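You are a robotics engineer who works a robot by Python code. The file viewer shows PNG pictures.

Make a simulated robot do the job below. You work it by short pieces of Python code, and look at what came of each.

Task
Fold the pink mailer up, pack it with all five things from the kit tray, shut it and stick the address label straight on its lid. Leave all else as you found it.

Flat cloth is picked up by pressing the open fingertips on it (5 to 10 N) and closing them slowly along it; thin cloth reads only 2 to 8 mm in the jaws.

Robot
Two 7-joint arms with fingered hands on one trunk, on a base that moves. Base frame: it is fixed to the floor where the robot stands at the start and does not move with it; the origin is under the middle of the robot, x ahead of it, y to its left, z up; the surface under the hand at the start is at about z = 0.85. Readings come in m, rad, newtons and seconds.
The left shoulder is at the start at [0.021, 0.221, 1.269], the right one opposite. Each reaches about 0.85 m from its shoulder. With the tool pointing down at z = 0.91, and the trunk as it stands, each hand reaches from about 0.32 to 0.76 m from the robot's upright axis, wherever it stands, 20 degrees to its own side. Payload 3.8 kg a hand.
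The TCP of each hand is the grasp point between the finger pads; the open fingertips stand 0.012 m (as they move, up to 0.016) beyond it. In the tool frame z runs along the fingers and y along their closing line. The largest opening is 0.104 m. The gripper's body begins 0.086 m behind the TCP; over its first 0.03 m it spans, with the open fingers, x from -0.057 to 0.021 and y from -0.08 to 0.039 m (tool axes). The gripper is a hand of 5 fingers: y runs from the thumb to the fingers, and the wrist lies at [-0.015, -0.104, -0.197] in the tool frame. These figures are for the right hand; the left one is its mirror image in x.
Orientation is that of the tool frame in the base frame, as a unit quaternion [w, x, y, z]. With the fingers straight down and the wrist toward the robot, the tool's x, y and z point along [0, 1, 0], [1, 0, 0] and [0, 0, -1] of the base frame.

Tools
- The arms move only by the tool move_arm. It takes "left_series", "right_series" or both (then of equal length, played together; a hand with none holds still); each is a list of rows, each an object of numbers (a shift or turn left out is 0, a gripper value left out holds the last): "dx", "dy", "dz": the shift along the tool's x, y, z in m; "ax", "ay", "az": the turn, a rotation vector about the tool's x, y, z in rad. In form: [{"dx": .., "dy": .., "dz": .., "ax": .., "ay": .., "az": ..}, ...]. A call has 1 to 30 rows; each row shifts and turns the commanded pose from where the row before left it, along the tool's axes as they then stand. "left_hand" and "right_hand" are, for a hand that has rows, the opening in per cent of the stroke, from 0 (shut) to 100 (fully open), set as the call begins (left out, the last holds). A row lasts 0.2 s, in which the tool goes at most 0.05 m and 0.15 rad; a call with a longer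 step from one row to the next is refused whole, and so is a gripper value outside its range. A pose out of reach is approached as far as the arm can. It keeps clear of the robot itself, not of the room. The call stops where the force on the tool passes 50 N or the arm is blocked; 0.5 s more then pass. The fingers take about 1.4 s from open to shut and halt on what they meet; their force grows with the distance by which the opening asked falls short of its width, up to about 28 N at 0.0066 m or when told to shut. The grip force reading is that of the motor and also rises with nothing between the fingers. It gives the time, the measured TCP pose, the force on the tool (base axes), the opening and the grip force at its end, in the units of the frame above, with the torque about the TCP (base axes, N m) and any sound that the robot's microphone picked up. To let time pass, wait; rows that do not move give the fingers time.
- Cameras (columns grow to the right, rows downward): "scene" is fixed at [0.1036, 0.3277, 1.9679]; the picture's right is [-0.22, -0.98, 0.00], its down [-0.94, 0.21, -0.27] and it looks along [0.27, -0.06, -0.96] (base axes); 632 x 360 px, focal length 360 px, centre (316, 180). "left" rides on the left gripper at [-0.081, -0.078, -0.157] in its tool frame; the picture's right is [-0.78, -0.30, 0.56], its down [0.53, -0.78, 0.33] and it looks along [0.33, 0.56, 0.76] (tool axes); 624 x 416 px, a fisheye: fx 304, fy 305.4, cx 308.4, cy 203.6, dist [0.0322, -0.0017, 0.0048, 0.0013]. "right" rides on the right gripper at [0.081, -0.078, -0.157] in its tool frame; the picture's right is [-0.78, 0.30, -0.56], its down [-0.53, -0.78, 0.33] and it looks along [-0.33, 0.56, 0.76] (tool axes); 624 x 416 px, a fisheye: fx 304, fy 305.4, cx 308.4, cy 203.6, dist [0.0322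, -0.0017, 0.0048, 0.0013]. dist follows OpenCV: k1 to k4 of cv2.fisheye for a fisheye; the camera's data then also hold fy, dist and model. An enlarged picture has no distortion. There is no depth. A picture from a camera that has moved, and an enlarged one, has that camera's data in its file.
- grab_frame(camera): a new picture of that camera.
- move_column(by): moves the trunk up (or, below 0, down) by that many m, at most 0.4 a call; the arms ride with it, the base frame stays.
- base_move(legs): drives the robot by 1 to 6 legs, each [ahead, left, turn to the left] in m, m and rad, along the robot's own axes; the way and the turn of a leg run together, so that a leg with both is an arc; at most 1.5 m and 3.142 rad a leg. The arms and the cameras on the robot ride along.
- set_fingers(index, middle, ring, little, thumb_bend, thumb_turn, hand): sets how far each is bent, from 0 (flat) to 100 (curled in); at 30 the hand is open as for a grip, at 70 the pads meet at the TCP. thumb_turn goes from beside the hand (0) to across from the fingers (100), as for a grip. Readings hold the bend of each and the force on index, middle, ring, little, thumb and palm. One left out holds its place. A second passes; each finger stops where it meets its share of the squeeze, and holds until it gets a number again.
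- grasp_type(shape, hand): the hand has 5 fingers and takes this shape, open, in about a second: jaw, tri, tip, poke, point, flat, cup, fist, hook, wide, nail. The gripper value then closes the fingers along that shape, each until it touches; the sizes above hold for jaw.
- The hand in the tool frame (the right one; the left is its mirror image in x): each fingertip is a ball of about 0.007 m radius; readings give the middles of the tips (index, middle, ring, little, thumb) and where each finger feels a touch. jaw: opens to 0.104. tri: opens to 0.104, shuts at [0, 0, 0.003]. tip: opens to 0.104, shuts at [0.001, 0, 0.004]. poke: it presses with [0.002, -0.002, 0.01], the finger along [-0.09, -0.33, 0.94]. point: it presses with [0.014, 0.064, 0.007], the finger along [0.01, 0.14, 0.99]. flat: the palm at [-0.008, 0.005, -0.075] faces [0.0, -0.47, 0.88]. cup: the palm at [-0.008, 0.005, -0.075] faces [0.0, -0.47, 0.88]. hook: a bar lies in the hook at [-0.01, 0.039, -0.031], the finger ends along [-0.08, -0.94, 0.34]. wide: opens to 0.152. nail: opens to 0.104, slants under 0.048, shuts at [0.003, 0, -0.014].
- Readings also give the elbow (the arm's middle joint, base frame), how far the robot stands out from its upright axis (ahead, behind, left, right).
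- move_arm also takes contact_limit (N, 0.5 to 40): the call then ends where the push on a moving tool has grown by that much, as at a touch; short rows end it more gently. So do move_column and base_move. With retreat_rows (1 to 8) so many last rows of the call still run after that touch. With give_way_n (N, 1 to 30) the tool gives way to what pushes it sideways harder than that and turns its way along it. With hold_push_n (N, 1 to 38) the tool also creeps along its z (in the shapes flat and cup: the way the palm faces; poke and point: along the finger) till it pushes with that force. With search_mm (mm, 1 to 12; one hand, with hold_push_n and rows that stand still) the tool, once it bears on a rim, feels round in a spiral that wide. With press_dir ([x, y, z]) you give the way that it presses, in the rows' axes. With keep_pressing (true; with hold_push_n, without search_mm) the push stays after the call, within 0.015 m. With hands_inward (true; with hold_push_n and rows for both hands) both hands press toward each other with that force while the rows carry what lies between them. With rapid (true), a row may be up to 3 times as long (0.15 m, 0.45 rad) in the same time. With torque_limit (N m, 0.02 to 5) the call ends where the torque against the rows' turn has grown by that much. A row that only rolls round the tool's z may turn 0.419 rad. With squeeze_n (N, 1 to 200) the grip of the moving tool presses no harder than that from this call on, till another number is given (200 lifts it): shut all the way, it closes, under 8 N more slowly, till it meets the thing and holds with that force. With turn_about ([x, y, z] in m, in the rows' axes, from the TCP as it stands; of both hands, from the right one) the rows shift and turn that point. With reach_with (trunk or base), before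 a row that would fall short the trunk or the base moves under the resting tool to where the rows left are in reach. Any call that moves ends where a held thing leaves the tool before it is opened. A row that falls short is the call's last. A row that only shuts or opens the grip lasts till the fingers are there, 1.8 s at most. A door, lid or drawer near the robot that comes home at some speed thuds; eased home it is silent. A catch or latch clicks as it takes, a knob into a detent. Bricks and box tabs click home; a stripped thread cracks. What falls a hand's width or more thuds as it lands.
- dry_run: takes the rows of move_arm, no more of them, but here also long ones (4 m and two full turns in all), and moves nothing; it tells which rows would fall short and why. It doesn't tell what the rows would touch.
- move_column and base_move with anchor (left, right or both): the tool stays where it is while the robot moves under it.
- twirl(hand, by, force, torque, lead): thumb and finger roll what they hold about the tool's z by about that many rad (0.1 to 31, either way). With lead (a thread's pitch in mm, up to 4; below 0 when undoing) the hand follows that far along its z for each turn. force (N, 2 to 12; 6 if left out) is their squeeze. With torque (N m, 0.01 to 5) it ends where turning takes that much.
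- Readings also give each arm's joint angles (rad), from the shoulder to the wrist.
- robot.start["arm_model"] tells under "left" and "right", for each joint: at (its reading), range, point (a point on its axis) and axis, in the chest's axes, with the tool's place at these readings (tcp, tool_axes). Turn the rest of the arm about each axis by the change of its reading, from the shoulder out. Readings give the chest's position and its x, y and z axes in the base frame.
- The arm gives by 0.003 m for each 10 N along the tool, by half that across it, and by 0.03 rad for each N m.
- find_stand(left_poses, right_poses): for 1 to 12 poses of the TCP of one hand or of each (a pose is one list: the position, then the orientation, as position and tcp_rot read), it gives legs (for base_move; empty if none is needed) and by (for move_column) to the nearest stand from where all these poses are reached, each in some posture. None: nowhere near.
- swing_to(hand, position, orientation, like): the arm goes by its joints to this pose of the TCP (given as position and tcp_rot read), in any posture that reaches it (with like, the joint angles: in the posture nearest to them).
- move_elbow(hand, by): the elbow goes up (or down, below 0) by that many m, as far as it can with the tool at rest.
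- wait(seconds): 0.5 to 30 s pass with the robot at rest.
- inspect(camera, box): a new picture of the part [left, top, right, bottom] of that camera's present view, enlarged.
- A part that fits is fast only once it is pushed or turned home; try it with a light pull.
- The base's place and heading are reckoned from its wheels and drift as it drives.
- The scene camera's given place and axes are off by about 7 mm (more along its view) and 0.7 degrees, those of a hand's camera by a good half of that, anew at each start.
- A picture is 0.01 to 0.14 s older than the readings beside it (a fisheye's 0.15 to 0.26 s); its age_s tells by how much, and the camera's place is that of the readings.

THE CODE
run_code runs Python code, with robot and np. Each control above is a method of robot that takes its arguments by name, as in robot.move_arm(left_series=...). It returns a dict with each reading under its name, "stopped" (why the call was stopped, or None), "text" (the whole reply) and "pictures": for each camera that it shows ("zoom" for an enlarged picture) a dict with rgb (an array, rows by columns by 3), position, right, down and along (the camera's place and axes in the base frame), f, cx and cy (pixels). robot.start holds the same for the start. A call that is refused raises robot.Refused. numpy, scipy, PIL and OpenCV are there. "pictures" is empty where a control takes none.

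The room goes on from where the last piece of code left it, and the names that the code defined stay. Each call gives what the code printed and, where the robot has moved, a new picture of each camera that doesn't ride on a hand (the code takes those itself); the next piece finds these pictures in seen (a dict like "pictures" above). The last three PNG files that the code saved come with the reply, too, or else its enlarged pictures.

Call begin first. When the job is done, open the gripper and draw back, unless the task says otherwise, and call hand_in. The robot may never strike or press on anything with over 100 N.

Request:
begin()

```text
The code runs in /workdir/runs/start0.
time: 0.0
left_position: [0.3494, 0.3185, 1.0586]
left_tcp_rot: [0.0, 0.707, 0.707, 0.0]
left_wrist_force: [-0.4, 1.0, 0.2]
left_moment: [0.02, 0.0, 0.0]
left_finger_gap: 0.1035
left_finger_force: 0.0
left_shape: jaw
left_bend: [30.0, 30.0, 30.0, 30.0, 30.0, 97.0]
left_finger forces: [0.0, 0.1, 0.0, 0.0, 0.0, 0.0]
left_fingertips: [[-0.0058, 0.0571, 0.0031], [0.0112, 0.0594, 0.004], [0.0284, 0.0597, 0.0001], [0.0425, 0.0571, -0.0184], [0.0006, -0.0585, 0.0021]]
left_joint angles: [-0.157, 0.66, 0.447, 2.51, 0.771, -1.705, 0.3]
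left_elbow: [0.0057, 0.4099, 1.0469]
right_position: [0.4306, 0.0035, 1.0643]
right_tcp_rot: [0.0, 0.707, 0.707, 0.0]
right_wrist_force: [-0.1, 1.1, -0.5]
right_moment: [-0.01, -0.01, 0.01]
right_finger_gap: 0.1037
right_finger_force: 0.1
right_shape: jaw
right_bend: [30.0, 30.0, 30.0, 30.0, 30.0, 97.0]
right_finger forces: [0.0, 0.1, 0.0, 0.0, 0.1, 0.0]
right_fingertips: [[0.0059, 0.0581, 0.003], [-0.0112, 0.0593, 0.0039], [-0.0282, 0.0596, 0.0011], [-0.0425, 0.057, -0.0186], [0.0001, -0.0586, 0.0017]]
right_joint angles: [0.627, 0.061, -0.721, 2.065, 0.01, -1.983, 0.728]
right_elbow: [0.2024, -0.2179, 1.0371]
trunk travel left (down, up): [-0.341, 0.116]
robot x, y, heading: [0.0016, -0.0011, -0.001]
stands out: [0.507, 0.319, 0.486, 0.296]
chest position: [-0.0194, 0.001, 1.2701]
chest axes: [[0.9993, 0.0, -0.037], [0.0, 1.0, -0.0001], [0.037, 0.0001, 0.9993]]
at 0 s; pictures: scene
```

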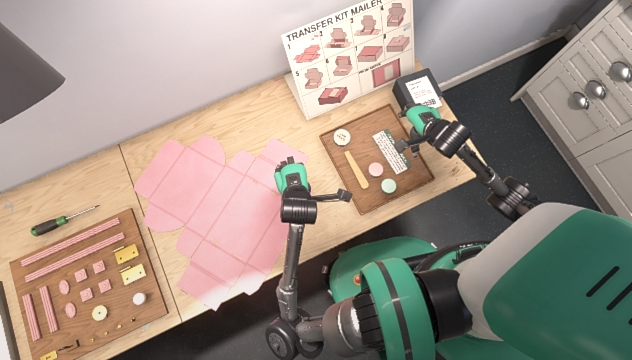

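```python
from PIL import Image
import cv2, json
def save(p,name,scale=1):
    im=Image.fromarray(np.asarray(p['rgb']).astype('uint8'))
    if scale!=1: im=im.resize((int(im.width*scale),int(im.height*scale)),Image.LANCZOS)
    im.save(name)
print(robot.start.keys())
r=robot.inspect(camera='scene',box=[275,0,425,120]); save(r['pictures']['zoom'],'a.png')
print(r['text'])
print({k:v for k,v in r['pictures']['zoom'].items() if k!='rgb'}, r['pictures']['zoom']['rgb'].shape)
r=robot.inspect(camera='scene',box=[120,120,330,320]); save(r['pictures']['zoom'],'b.png')
r=robot.inspect(camera='scene',box=[310,60,470,220]); save(r['pictures']['zoom'],'c.png')
print(json.dumps(robot.start['arm_model'],default=str))
```

```text
dict_keys(['stopped', 'text', 'time', 'left_position', 'left_tcp_rot', 'left_wrist_force', 'left_moment', 'left_finger_gap', 'left_finger_force', 'left_shape', 'left_bend', 'left_finger forces', 'left_fingertips', 'left_joint angles', 'left_elbow', 'right_position', 'right_tcp_rot', 'right_wrist_force', 'right_moment', 'right_finger_gap', 'right_finger_force', 'right_shape', 'right_bend', 'right_finger forces', 'right_fingertips', 'right_joint angles', 'right_elbow', 'trunk travel left (down, up)', 'robot x, y, heading', 'stands out', 'chest position', 'chest axes', 'pictures', 'arm_model'])
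3.00 times; it has an f, cx and cy of its own
{'position': array([0.1036, 0.3277, 1.9679]), 'right': array([-0.2199, -0.9755,  0.    ]), 'down': array([-0.9388,  0.2116, -0.2719]), 'along': array([ 0.2652, -0.0598, -0.9623]), 'f': 1078.9, 'cx': 214.0, 'cy': 540.0, 'age_s': 0.034} (360, 632, 3)
{"left": {"at": [-0.15673, 0.65921, 0.44663, 2.50996, 0.77126, -1.70571, 0.29985], "range": [[-1.15192, 2.96706], [-0.40143, 2.56563], [-2.56563, 2.56563], [0.03491, 2.51327], [-2.86234, 2.86234], [-2.00713, 2.00713], [-3.00197, 3.00197]], "point": [[0.0398, 0.152, 0.0003], [0.0398, 0.221, 0.0003], [0.029, 0.2746, -0.0681], [0.0314, 0.41, -0.2241], [0.1197, 0.3981, -0.1613], [0.2646, 0.3328, -0.0048], [0.2993, 0.3328, -0.0475]], "axis": [[0.0, -1.0, -0.0001], [0.9878, 0.0, -0.1559], [0.1232, -0.6126, 0.7807], [0.3406, -0.7128, -0.6131], [-0.6498, 0.2928, -0.7014], [-0.2294, -0.9553, -0.1863], [-0.6307, 0.0002, 0.776]], "slides": [false, false, false, false, false, false, false], "tcp": [0.3762, 0.3177, -0.1981], "tool_axes": [[0.0002, 1.0, -0.0001], [0.9993, -0.0002, 0.0367], [0.0367, -0.0001, -0.9993]]}, "right": {"at": [0.62745, 0.06144, -0.72065, 2.06403, 0.0103, -1.98234, 0.72693], "range": [[-1.15192, 2.96706], [-0.40143, 2.56563], [-2.56563, 2.56563], [0.03491, 2.51327], [-2.86234, 2.86234], [-2.00713, 2.00713], [-3.00197, 3.00197]], "point": [[0.0398, -0.1522, 0.0002], [0.0398, -0.2212, 0.0002], [0.0912, -0.2266, -0.0706], [0.2297, -0.2197, -0.2236], [0.2831, -0.1481, -0.1611], [0.3453, -0.0122, 0.0045], [0.38, -0.0123, -0.0382]], "axis": [[0.0, -1.0, -0.0001], [-0.8095, 0.0001, -0.5871], [0.586, -0.0613, -0.808], [0.5071, -0.75, 0.4247], [0.2792, 0.6091, 0.7423], [0.5154, -0.7473, 0.4194], [0.6308, -0.0004, -0.7759]], "slides": [false, false, false, false, false, false, false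], "tcp": [0.457, 0.0027, -0.1888], "tool_axes": [[0.0004, 1.0, -0.0002], [0.9993, -0.0004, 0.0368], [0.0368, -0.0002, -0.9993]]}}
at 0 s; pictures: a.png, b.png, c.png
```

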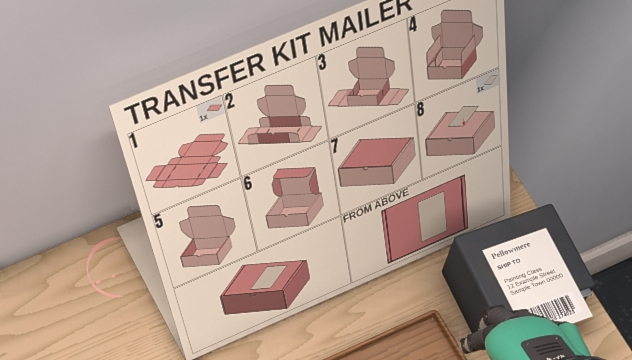

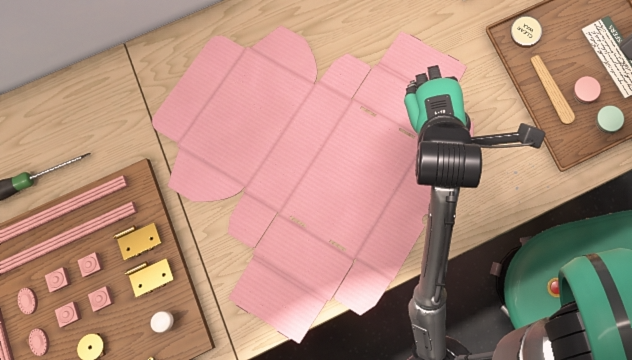

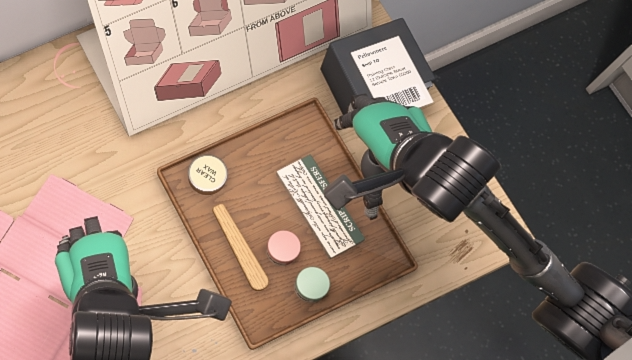

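```python
r=robot.inspect(camera='scene',box=[285,15,365,85]); save(r['pictures']['zoom'],'a.png',2)
r=robot.inspect(camera='scene',box=[345,0,425,60]); save(r['pictures']['zoom'],'b.png',2)
r=robot.inspect(camera='scene',box=[310,50,415,115]); save(r['pictures']['zoom'],'c.png',2)
```

```text
at 0 s; pictures: a.png, b.png, c.png
```

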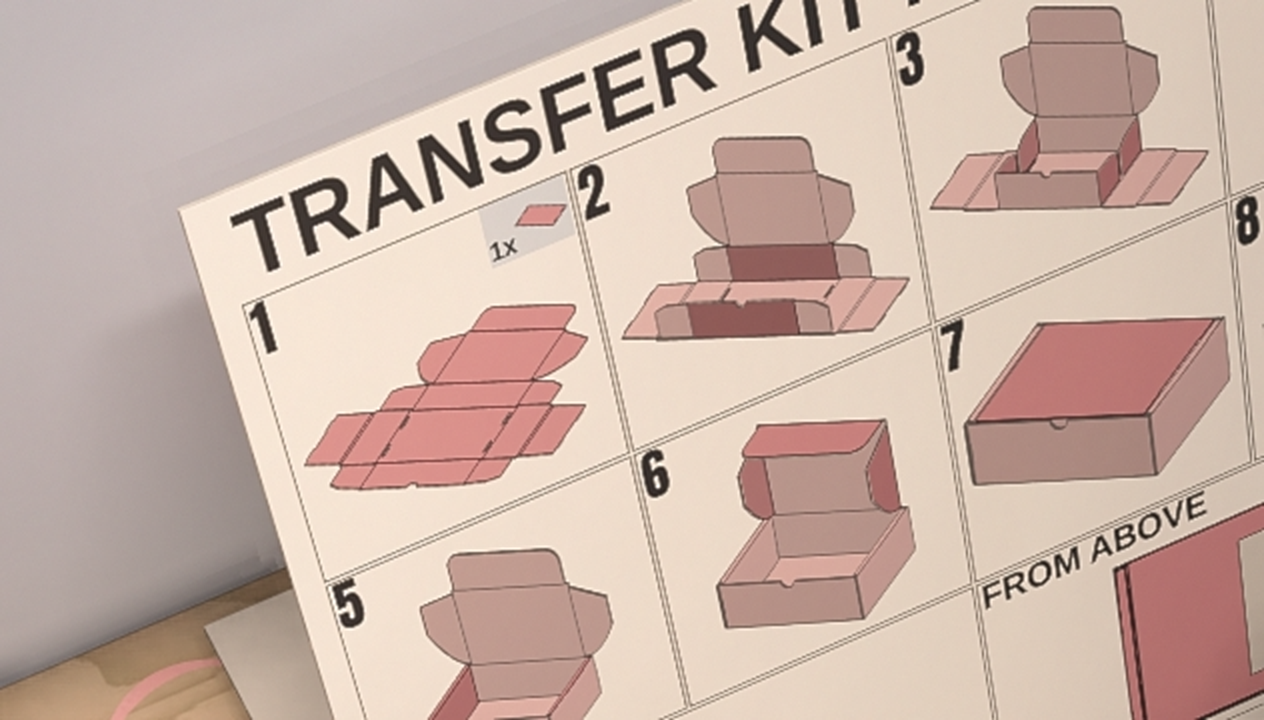

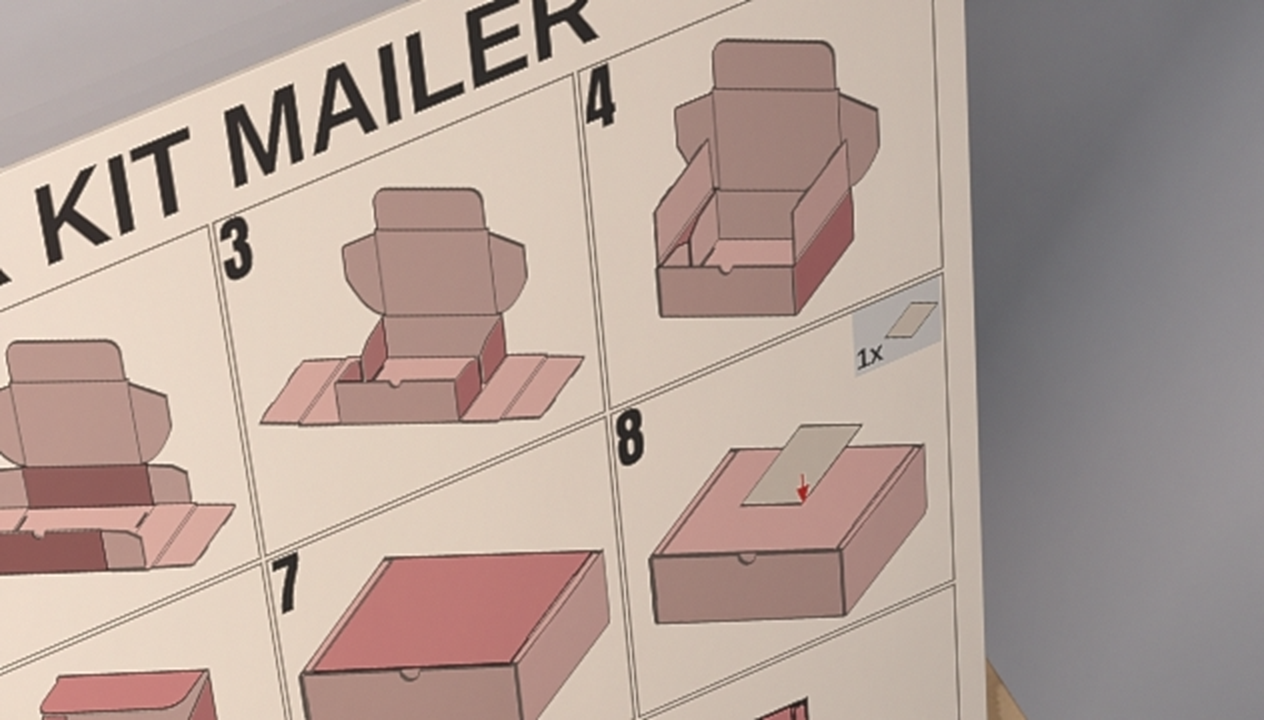

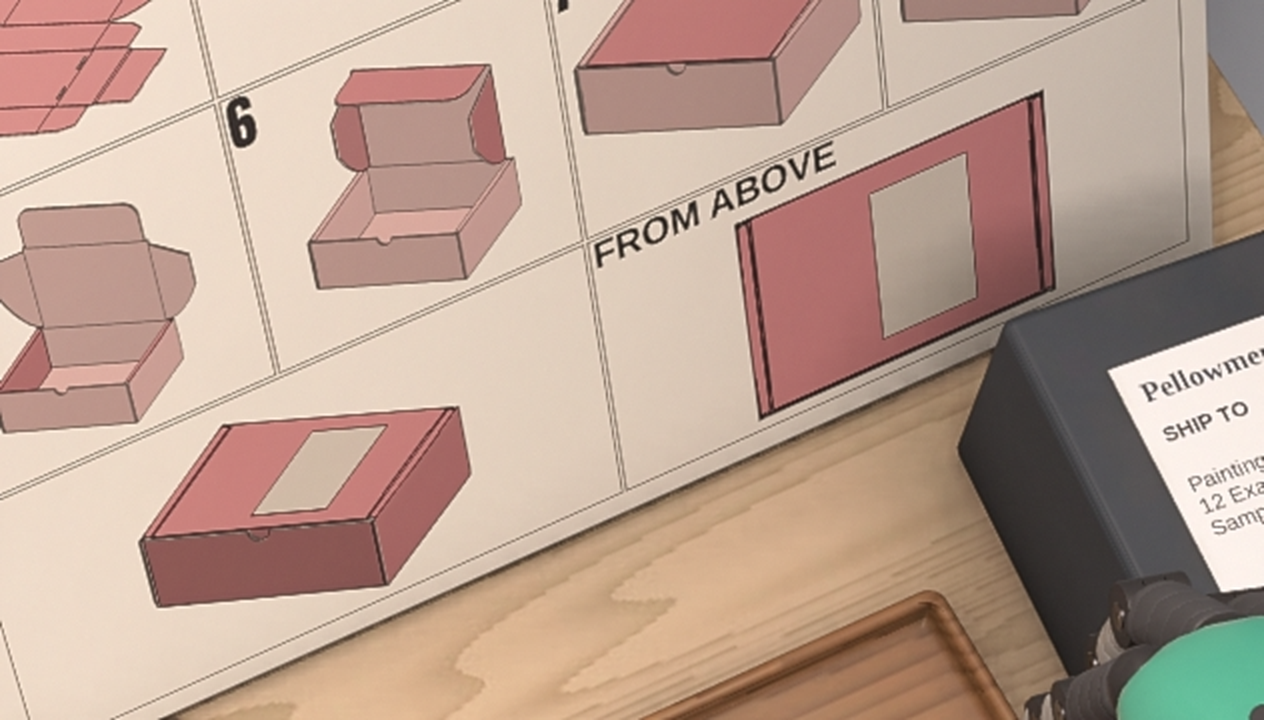

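```python
from scipy.spatial.transform import Rotation as Rot, Slerp
from PIL import ImageDraw
import time
np.set_printoptions(precision=4,suppress=True,linewidth=160)
def proj(p,P):
    P=np.asarray(P,float); d=P-np.asarray(p['position'])
    x=d@np.asarray(p['right']); y=d@np.asarray(p['down']); z=d@np.asarray(p['along'])
    if p.get('dist') is not None and p.get('model','')!='' and 'fish' in str(p.get('model')):
        r=np.hypot(x,y); th=np.arctan2(r,z); k=p['dist']
        td=th*(1+k[0]*th**2+k[1]*th**4+k[2]*th**6+k[3]*th**8)
        s=td/np.maximum(r,1e-9)
        return np.stack([p['cx']+p['f']*x*s,p['cy']+p.get('fy',p['f'])*y*s],-1)
    return np.stack([p['cx']+p['f']*x/z,p['cy']+p.get('fy',p['f'])*y/z],-1)
def ray(p,u,v):
    x=(u-p['cx'])/p['f']; y=(v-p['cy'])/p.get('fy',p['f'])
    if p.get('dist') is not None and 'fish' in str(p.get('model')):
        td=np.hypot(x,y); k=p['dist']; th=td
        for i in range(20): th=td/(1+k[0]*th**2+k[1]*th**4+k[2]*th**6+k[3]*th**8)
        s=np.sin(th)/max(td,1e-9); x,y,z=x*s,y*s,np.cos(th)
    else: z=1
    d=x*np.asarray(p['right'])+y*np.asarray(p['down'])+z*np.asarray(p['along'])
    return d/np.linalg.norm(d)
def hit(p,u,v,z=0.85):
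    d=ray(p,u,v); o=np.asarray(p['position']); return o+d*(z-o[2])/d[2]
def ortho(p,x0,x1,y0,y1,z=0.85,res=0.001,grid=0.05,name=None):
    xs=np.arange(x1,x0,-res); ys=np.arange(y1,y0,-res)
    X,Y=np.meshgrid(xs,ys,indexing='ij')
    uv=proj(p,np.stack([X,Y,np.full_like(X,z)],-1)).astype('float32')
    im=cv2.remap(np.asarray(p['rgb']).astype('uint8'),uv[...,0],uv[...,1],cv2.INTER_CUBIC)
    I=Image.fromarray(im); d=ImageDraw.Draw(I,'RGBA')
    if grid:
        for x in np.arange(np.ceil(x0/grid)*grid,x1,grid):
            v=(x1-x)/res; d.line([(0,v),(I.width,v)],fill=(0,0,255,70)); d.text((2,v),'%.2f'%x,fill=(0,0,255,255))
        for y in np.arange(np.ceil(y0/grid)*grid,y1,grid):
            u=(y1-y)/res; d.line([(u,0),(u,I.height)],fill=(0,0,255,70)); d.text((u+2,2),'%.2f'%y,fill=(0,0,255,255))
    if name: I.save(name)
    return I
p=robot.start['pictures']['scene']
ortho(p,0.0,1.0,-0.3,1.3,res=0.00125,grid=0.1,name='a.png')
r=robot.grab_frame(camera='left'); save(r['pictures']['left'],'b.png',2); print({k:v for k,v in r['pictures']['left'].items() if k!='rgb'})
r=robot.grab_frame(camera='right'); save(r['pictures']['right'],'c.png',2)
```

```text
{'position': array([0.2712, 0.2374, 1.2156]), 'right': array([-0.2967, -0.7757, -0.557 ]), 'down': array([-0.7767,  0.5354, -0.332 ]), 'along': array([ 0.5556,  0.3341, -0.7613]), 'f': 304.0, 'cx': 308.4, 'cy': 203.6, 'fy': 305.4, 'dist': array([ 0.0322, -0.0017,  0.0048,  0.0013]), 'model': 'fisheye', 'age_s': 0.197}
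at 0 s; pictures: a.png, b.png, c.png
```

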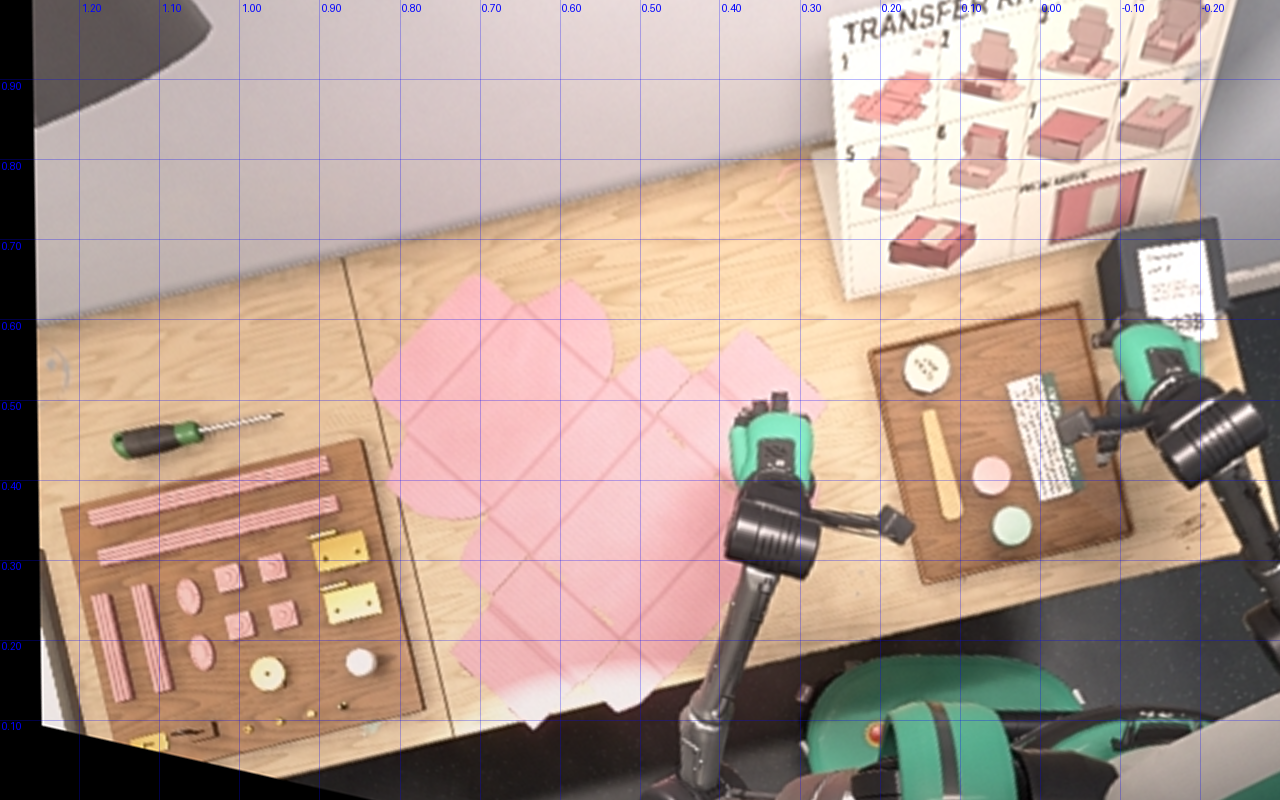

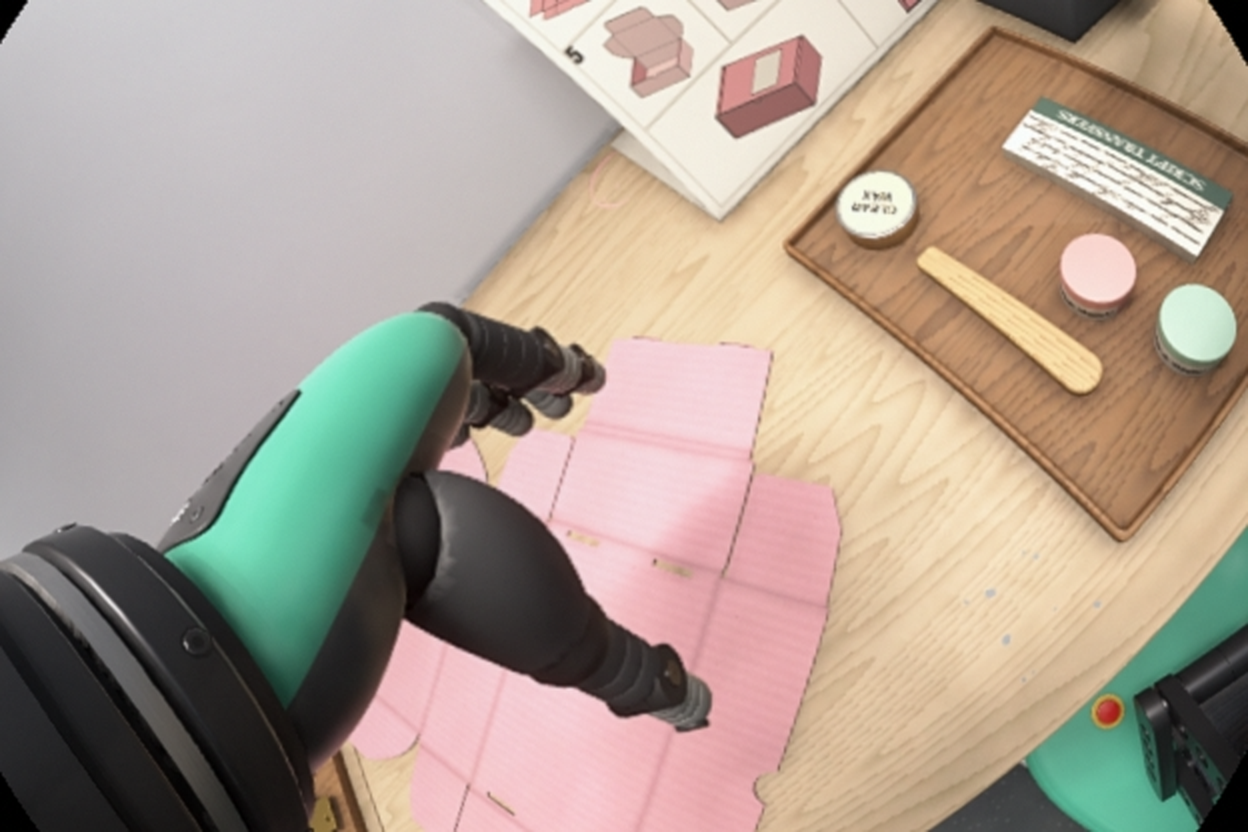

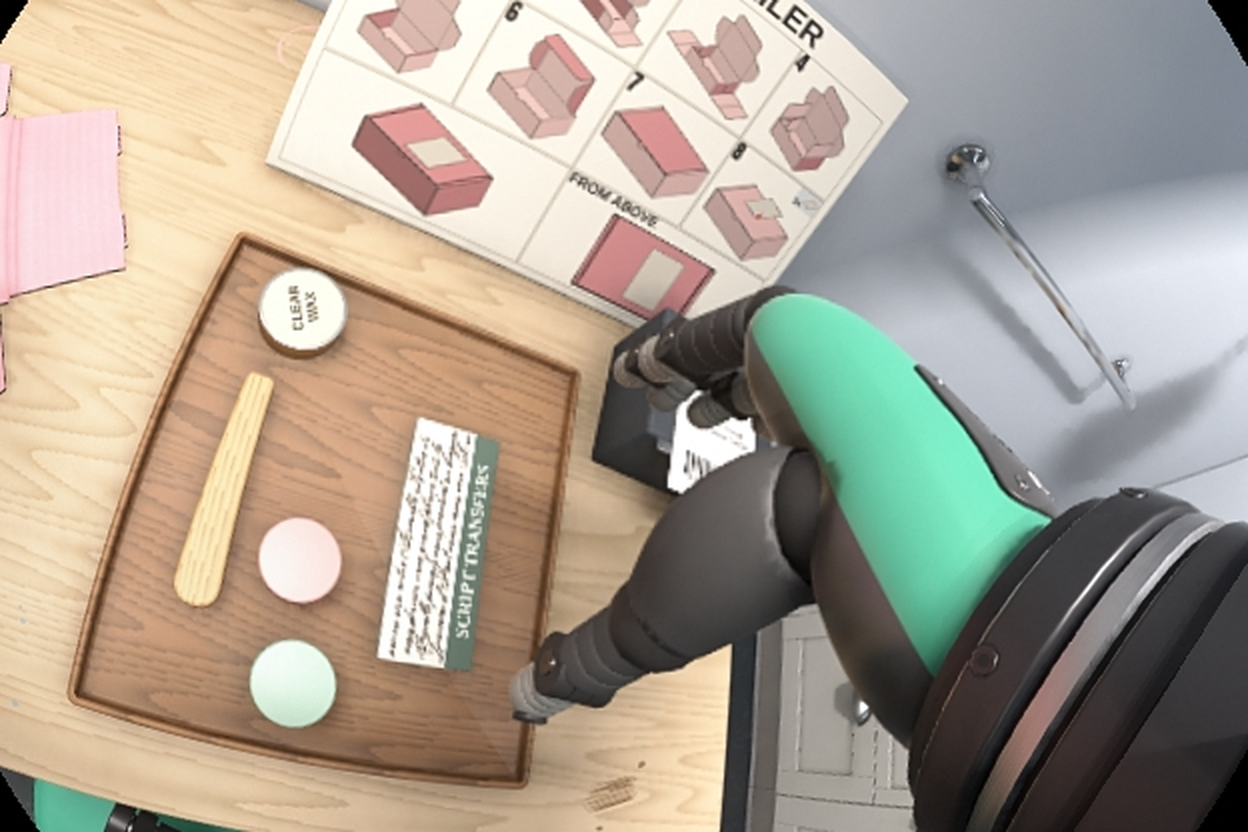

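```python
S={'last':robot.start}
def q2R(q): return Rot.from_quat([q[1],q[2],q[3],q[0]]).as_matrix()
def R2q(R):
    q=Rot.from_matrix(R).as_quat(); return [float(q[3]),float(q[0]),float(q[1]),float(q[2])]
def upd(r):
    if r is not None and 'left_position' in r: S['last']=r
    return r
def pose(h):
    r=S['last']; return np.array(r[h+'_position'],float), q2R(r[h+'_tcp_rot'])
def Rz(a): return Rot.from_euler('z',a,degrees=True).as_matrix()
R0=np.array([[0,1,0],[1,0,0],[0,0,-1.]]).T
def mkrows(p,R,wps,step=0.04,astep=0.13,n=None):
    rows=[]
    for i,(p1,R1) in enumerate(wps):
        p1=np.asarray(p1,float); rv=Rot.from_matrix(R.T@R1).as_rotvec()
        k=max(1,int(np.ceil(np.linalg.norm(p1-p)/step-1e-6)),int(np.ceil(np.linalg.norm(rv)/astep-1e-6))) if n is None else n[i]
        pa,Ra=p.copy(),R.copy()
        for j in range(1,k+1):
            pn=pa+(p1-pa)*j/k; Rn=Ra@Rot.from_rotvec(rv*j/k).as_matrix()
            d=R.T@(pn-p); a=Rot.from_matrix(R.T@Rn).as_rotvec()
            rows.append(dict(dx=float(d[0]),dy=float(d[1]),dz=float(d[2]),ax=float(a[0]),ay=float(a[1]),az=float(a[2])))
            p,R=pn,Rn
    return rows
p,R=pose('left')
rows=mkrows(p,R,[(p+np.array([0.08,-0.10,0.06]),R)])
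print(robot.dry_run(left_series=rows)['text'])
pr,Rr=pose('right')
rows2=mkrows(pr,Rr,[(pr+np.array([-0.05,-0.25,0.06]),Rr)])
print(robot.dry_run(right_series=rows2)['text'])
```

```text
every row is in reach
left fingertips at the last pose, as now bent (base frame): [[0.488, 0.212, 1.115], [0.489, 0.229, 1.114], [0.49, 0.246, 1.118], [0.487, 0.261, 1.137], [0.371, 0.218, 1.116]]
every row is in reach
right fingertips at the last pose, as now bent (base frame): [[0.439, -0.241, 1.122], [0.44, -0.258, 1.121], [0.44, -0.275, 1.125], [0.438, -0.29, 1.144], [0.322, -0.247, 1.123]]
at 0 s; pictures: scene
```

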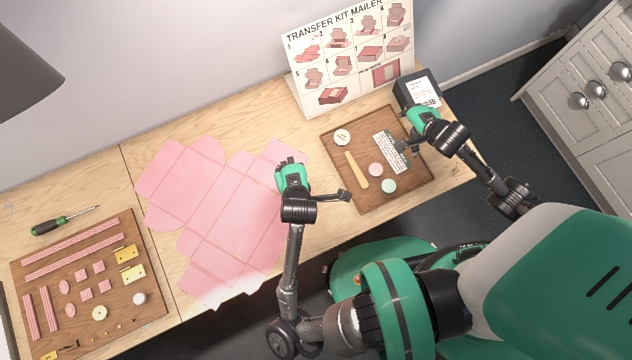

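```python
r=upd(robot.move_arm(left_series=rows+[{}]*(len(rows2)-len(rows)),right_series=rows2))
print(r['text'])
r=robot.inspect(camera='scene',box=[125,125,325,320]); pz=r['pictures']['zoom']; save(pz,'a.png',2)
ortho(pz,0.05,0.70,0.22,0.88,z=0.852,res=0.0006,grid=0.05,name='b.png')
```

```text
time: 1.9
left_position: [0.432, 0.2167, 1.1171]
left_tcp_rot: [0.0, 0.707, 0.707, 0.0]
left_wrist_force: [-0.3, 0.1, 0.9]
left_moment: [0.0, 0.0, 0.04]
left_finger_gap: 0.1035
left_finger_force: 0.0
left_shape: jaw
left_bend: [30.0, 30.0, 30.0, 30.0, 30.0, 97.0]
left_finger forces: [0.0, 0.1, 0.0, 0.1, 0.1, 0.0]
left_fingertips: [[-0.0058, 0.0571, 0.0031], [0.0112, 0.0594, 0.004], [0.0284, 0.0597, 0.0001], [0.0425, 0.0571, -0.0184], [0.0006, -0.0585, 0.0021]]
left_joint angles: [0.623, 0.845, -0.307, 2.297, 0.792, -1.801, 0.726]
left_elbow: [0.1553, 0.4333, 1.1139]
right_position: [0.3793, -0.2475, 1.125]
right_tcp_rot: [-0.001, 0.707, 0.707, 0.0]
right_wrist_force: [-0.1, 0.3, 0.0]
right_moment: [0.03, -0.03, 0.02]
right_finger_gap: 0.1038
right_finger_force: 0.0
right_shape: jaw
right_bend: [30.0, 30.0, 30.0, 30.0, 30.0, 97.0]
right_finger forces: [0.0, 0.0, 0.1, 0.1, 0.1, 0.0]
right_fingertips: [[0.0059, 0.0581, 0.003], [-0.0112, 0.0593, 0.0039], [-0.0282, 0.0596, 0.0011], [-0.0425, 0.057, -0.0186], [0.0001, -0.0586, 0.0017]]
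right_joint angles: [0.405, 1.189, -0.089, 2.468, 1.049, -1.628, 0.843]
right_elbow: [0.0878, -0.494, 1.1763]
left joints allow a turn about the tool's z of: [3.84, -2.094]
right joints allow a turn about the tool's z of: [0.524, -3.84]
trunk travel left (down, up): [-0.341, 0.116]
robot x, y, heading: [0.0016, -0.0011, -0.001]
stands out: [0.507, 0.319, 0.512, 0.57]
chest position: [-0.0194, 0.0006, 1.27]
chest axes: [[0.9993, 0.0002, -0.0371], [-0.0002, 1.0, 0.0005], [0.0371, -0.0005, 0.9993]]
at 2 s; pictures: scene, a.png, b.png
```

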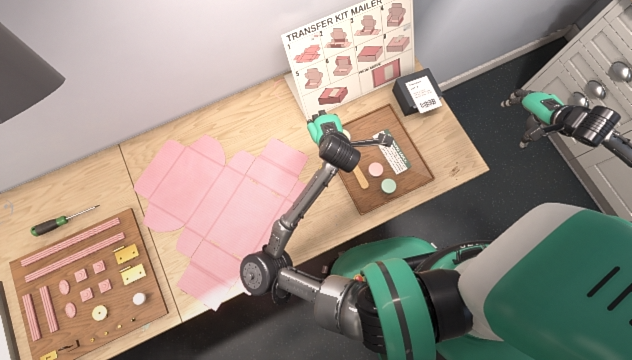

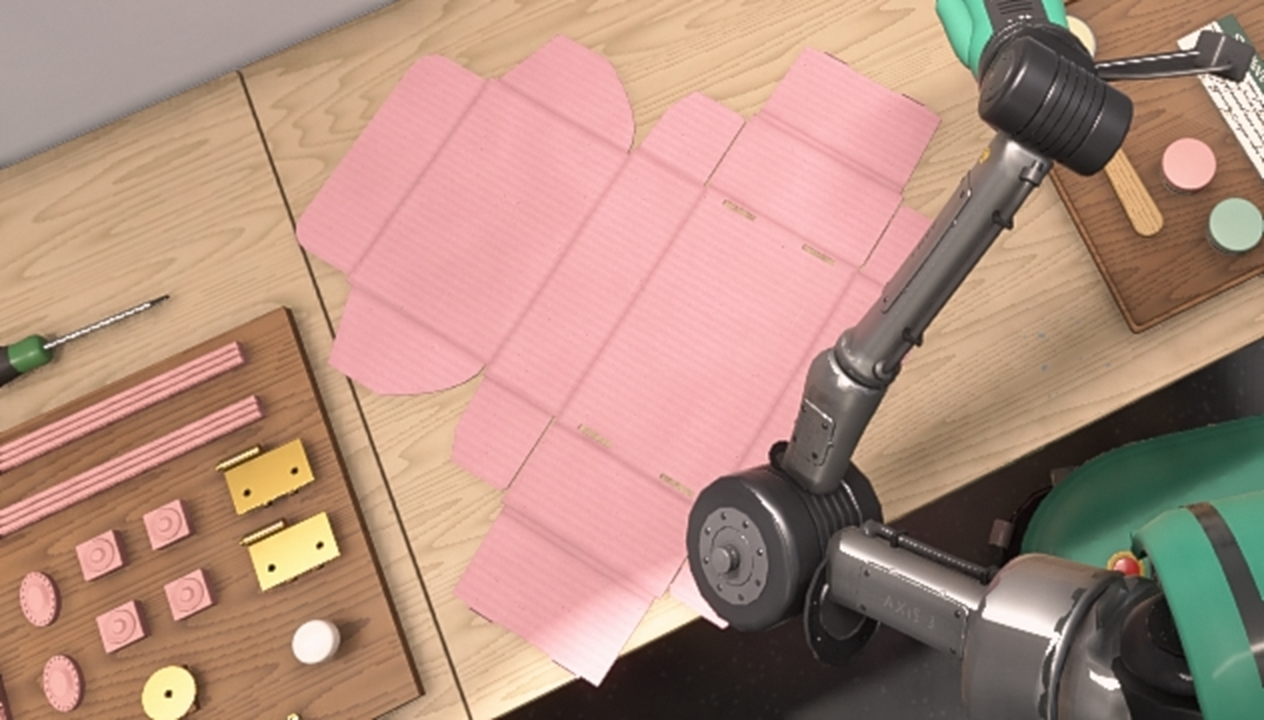

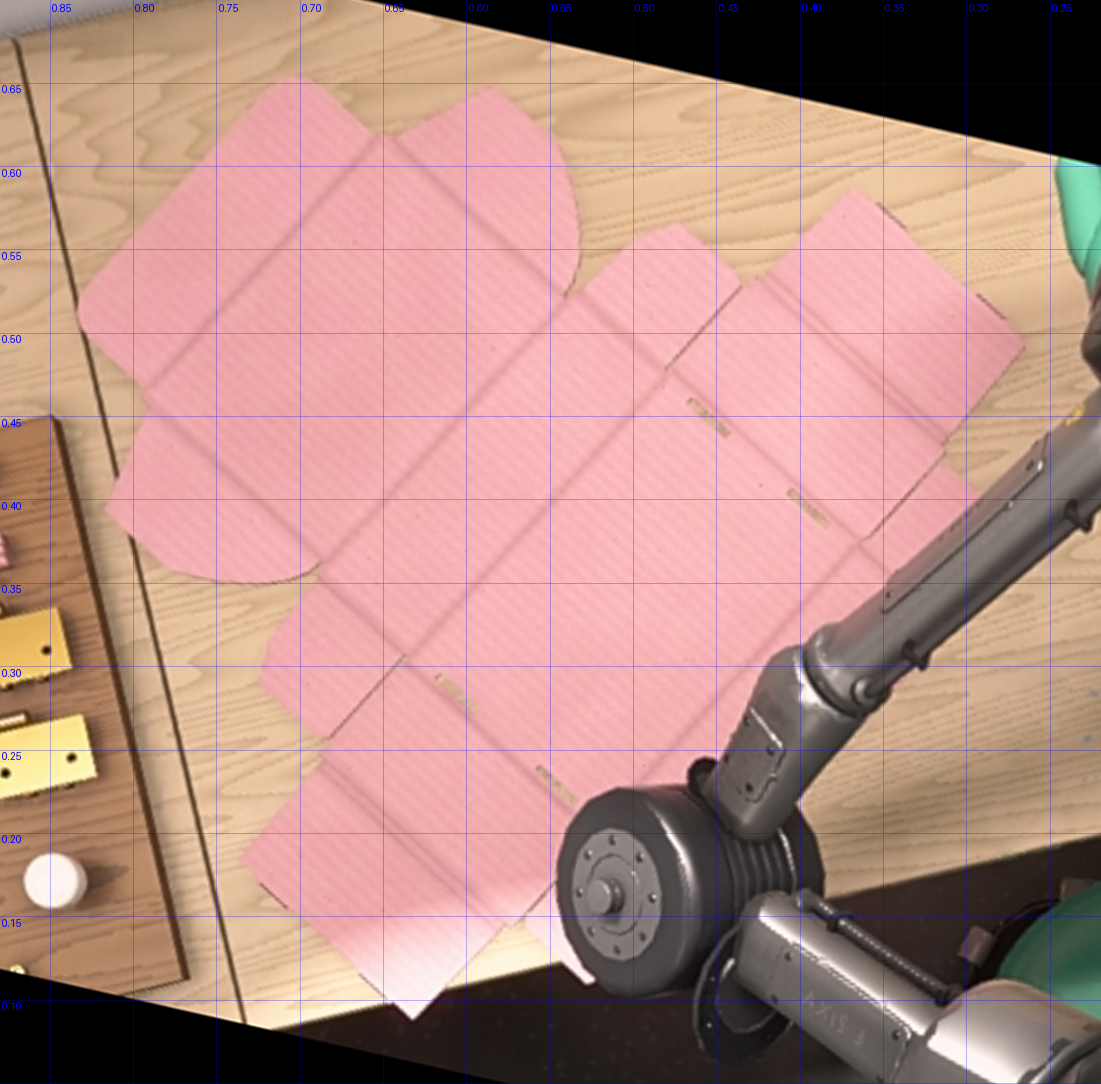

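```python
P0=dict(pz)  # first flat picture
r=robot.inspect(camera='scene',box=[320,60,500,220]); Ptray0=r['pictures']['zoom']; save(Ptray0,'a.png',2)
r=robot.grab_frame(camera='left'); save(r['pictures']['left'],'b.png',2)
r=robot.grab_frame(camera='right'); save(r['pictures']['right'],'c.png',2)
for uv in [(180,323),(489,170),(119,145),(289,75)]:
    print(hit(p0:=robot.start['pictures']['scene'],*uv))
```

```text
[0.0775 0.7384 0.85  ]
[ 0.3208 -0.2987  0.85  ]
[0.6734 0.87   0.85  ]
[0.8074 0.2665 0.85  ]
at 2 s; pictures: a.png, b.png, c.png
```

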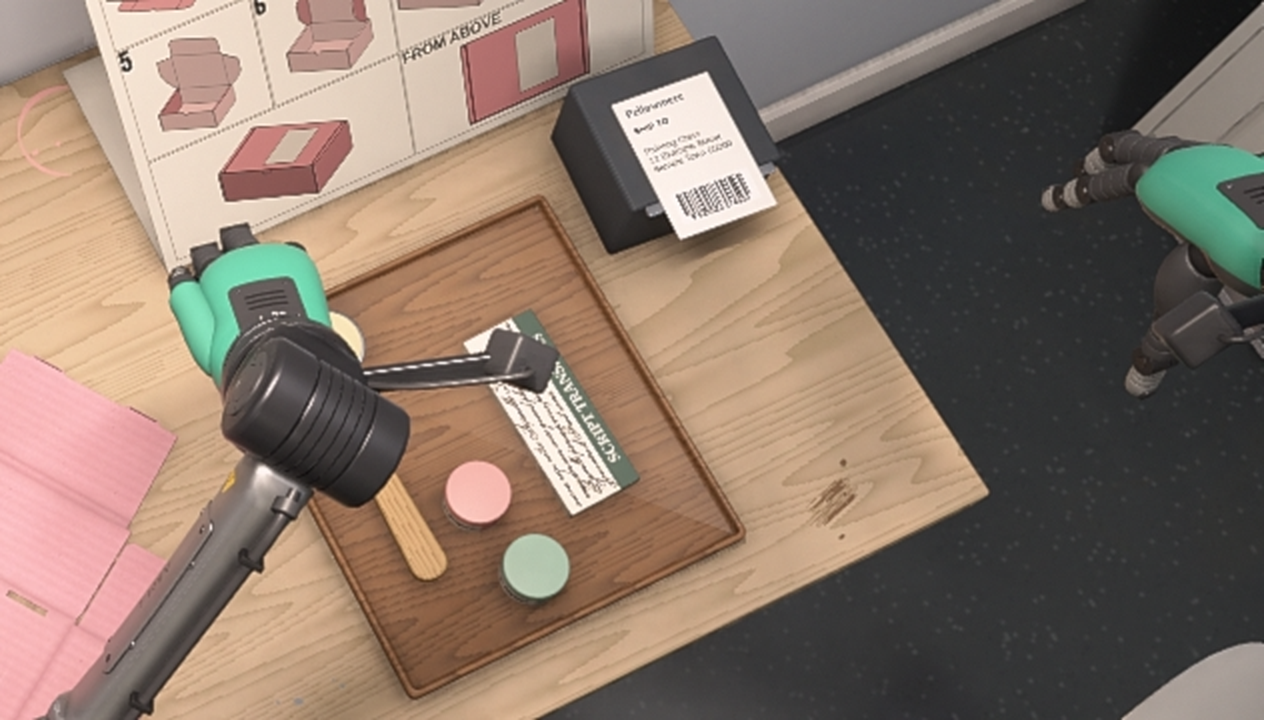

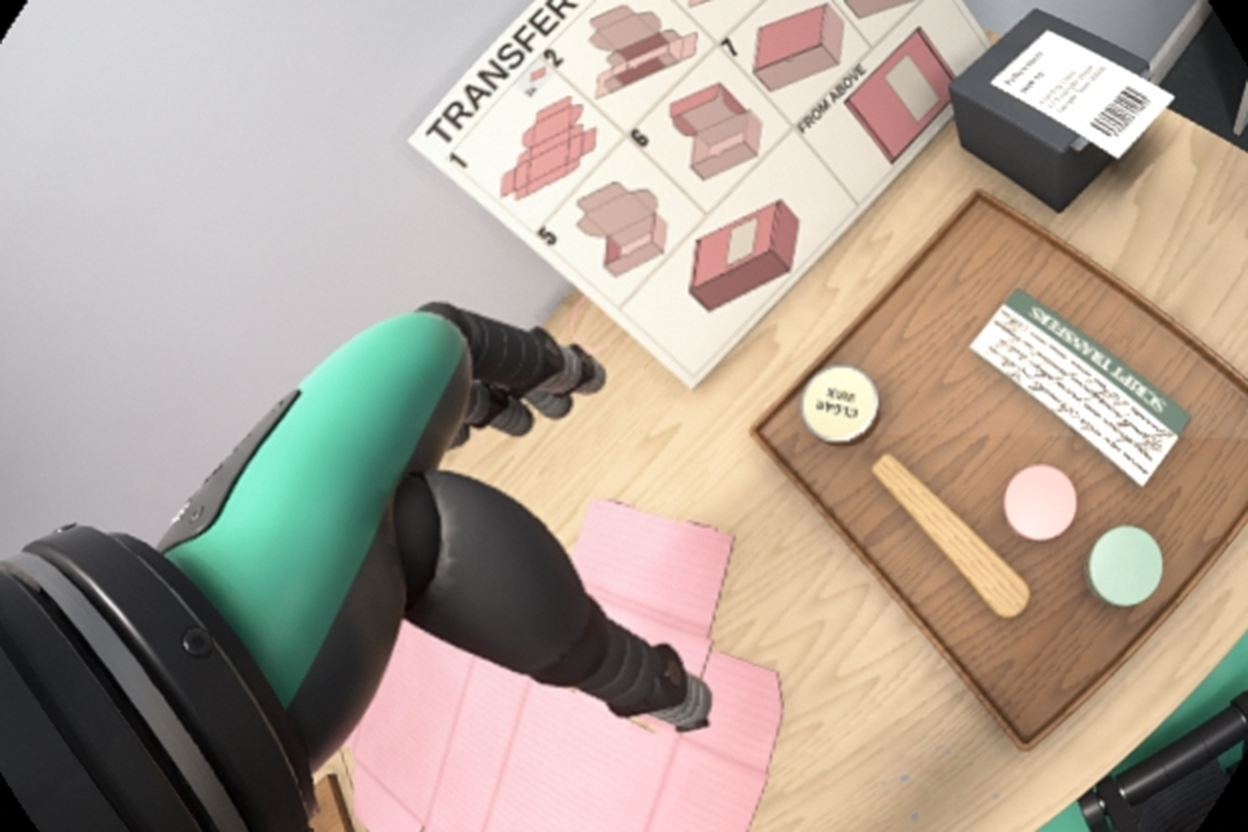

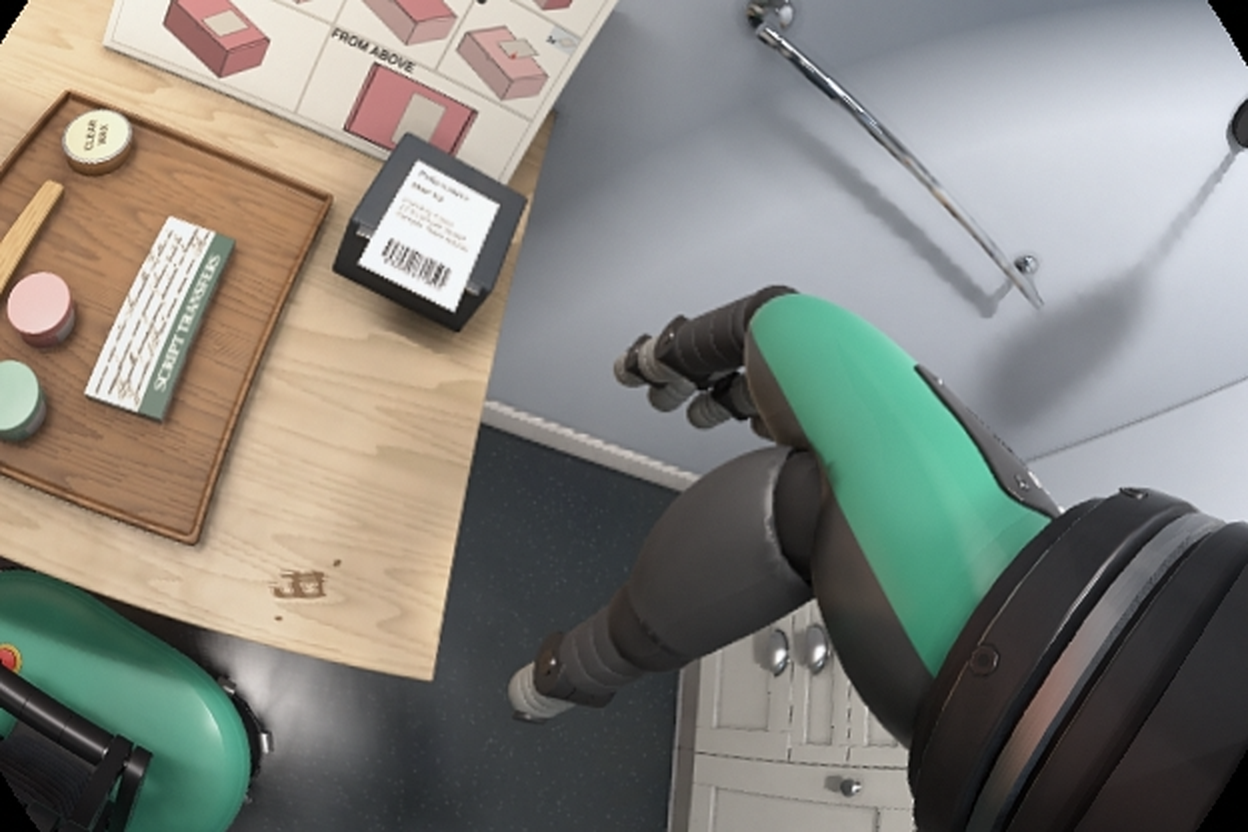

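```python
r=upd(robot.base_move(legs=[[-0.08,0,0],[0,0,0.2314],[-0.02,0.38,0]]))
print(r['text'])
r=robot.grab_frame(camera='left'); save(r['pictures']['left'],'b.png',2)
r=robot.grab_frame(camera='right'); save(r['pictures']['right'],'c.png',2)
```

```text
time: 6.4
left_position: [0.1826, 0.6808, 1.1151]
left_tcp_rot: [-0.001, 0.62, 0.784, 0.001]
left_wrist_force: [0.2, -0.9, 1.0]
left_moment: [0.04, 0.01, -0.03]
left_finger_gap: 0.1035
left_finger_force: 0.0
left_shape: jaw
left_bend: [30.0, 30.0, 30.0, 30.0, 30.0, 97.0]
left_finger forces: [0.1, 0.0, 0.1, 0.1, 0.0, 0.1]
left_fingertips: [[-0.0058, 0.0571, 0.0031], [0.0112, 0.0594, 0.004], [0.0284, 0.0597, 0.0001], [0.0425, 0.0571, -0.0184], [0.0006, -0.0585, 0.0021]]
left_joint angles: [0.623, 0.845, -0.307, 2.297, 0.792, -1.801, 0.726]
left_elbow: [-0.1348, 0.83, 1.1145]
right_position: [0.2389, 0.2149, 1.1247]
right_tcp_rot: [-0.001, 0.621, 0.784, 0.0]
right_wrist_force: [0.3, -0.7, -0.3]
right_moment: [0.0, 0.02, -0.01]
right_finger_gap: 0.1038
right_finger_force: 0.1
right_shape: jaw
right_bend: [30.0, 30.0, 30.0, 30.0, 30.0, 97.0]
right_finger forces: [0.1, 0.0, 0.0, 0.0, 0.1, 0.0]
right_fingertips: [[0.0059, 0.0581, 0.003], [-0.0112, 0.0593, 0.0039], [-0.0282, 0.0596, 0.0011], [-0.0425, 0.057, -0.0186], [0.0001, -0.0586, 0.0017]]
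right_joint angles: [0.414, 1.185, -0.096, 2.468, 1.045, -1.635, 0.845]
right_elbow: [0.0099, -0.0864, 1.1744]
trunk travel left (down, up): [-0.34, 0.117]
robot x, y, heading: [-0.1882, 0.3711, 0.225]
stands out: [0.508, 0.387, 0.51, 0.571]
chest position: [-0.2055, 0.3656, 1.2694]
chest axes: [[0.9727, 0.2288, -0.0377], [-0.2289, 0.9734, 0.0019], [0.0371, 0.0068, 0.9993]]
at 6 s; pictures: scene, b.png, c.png
```

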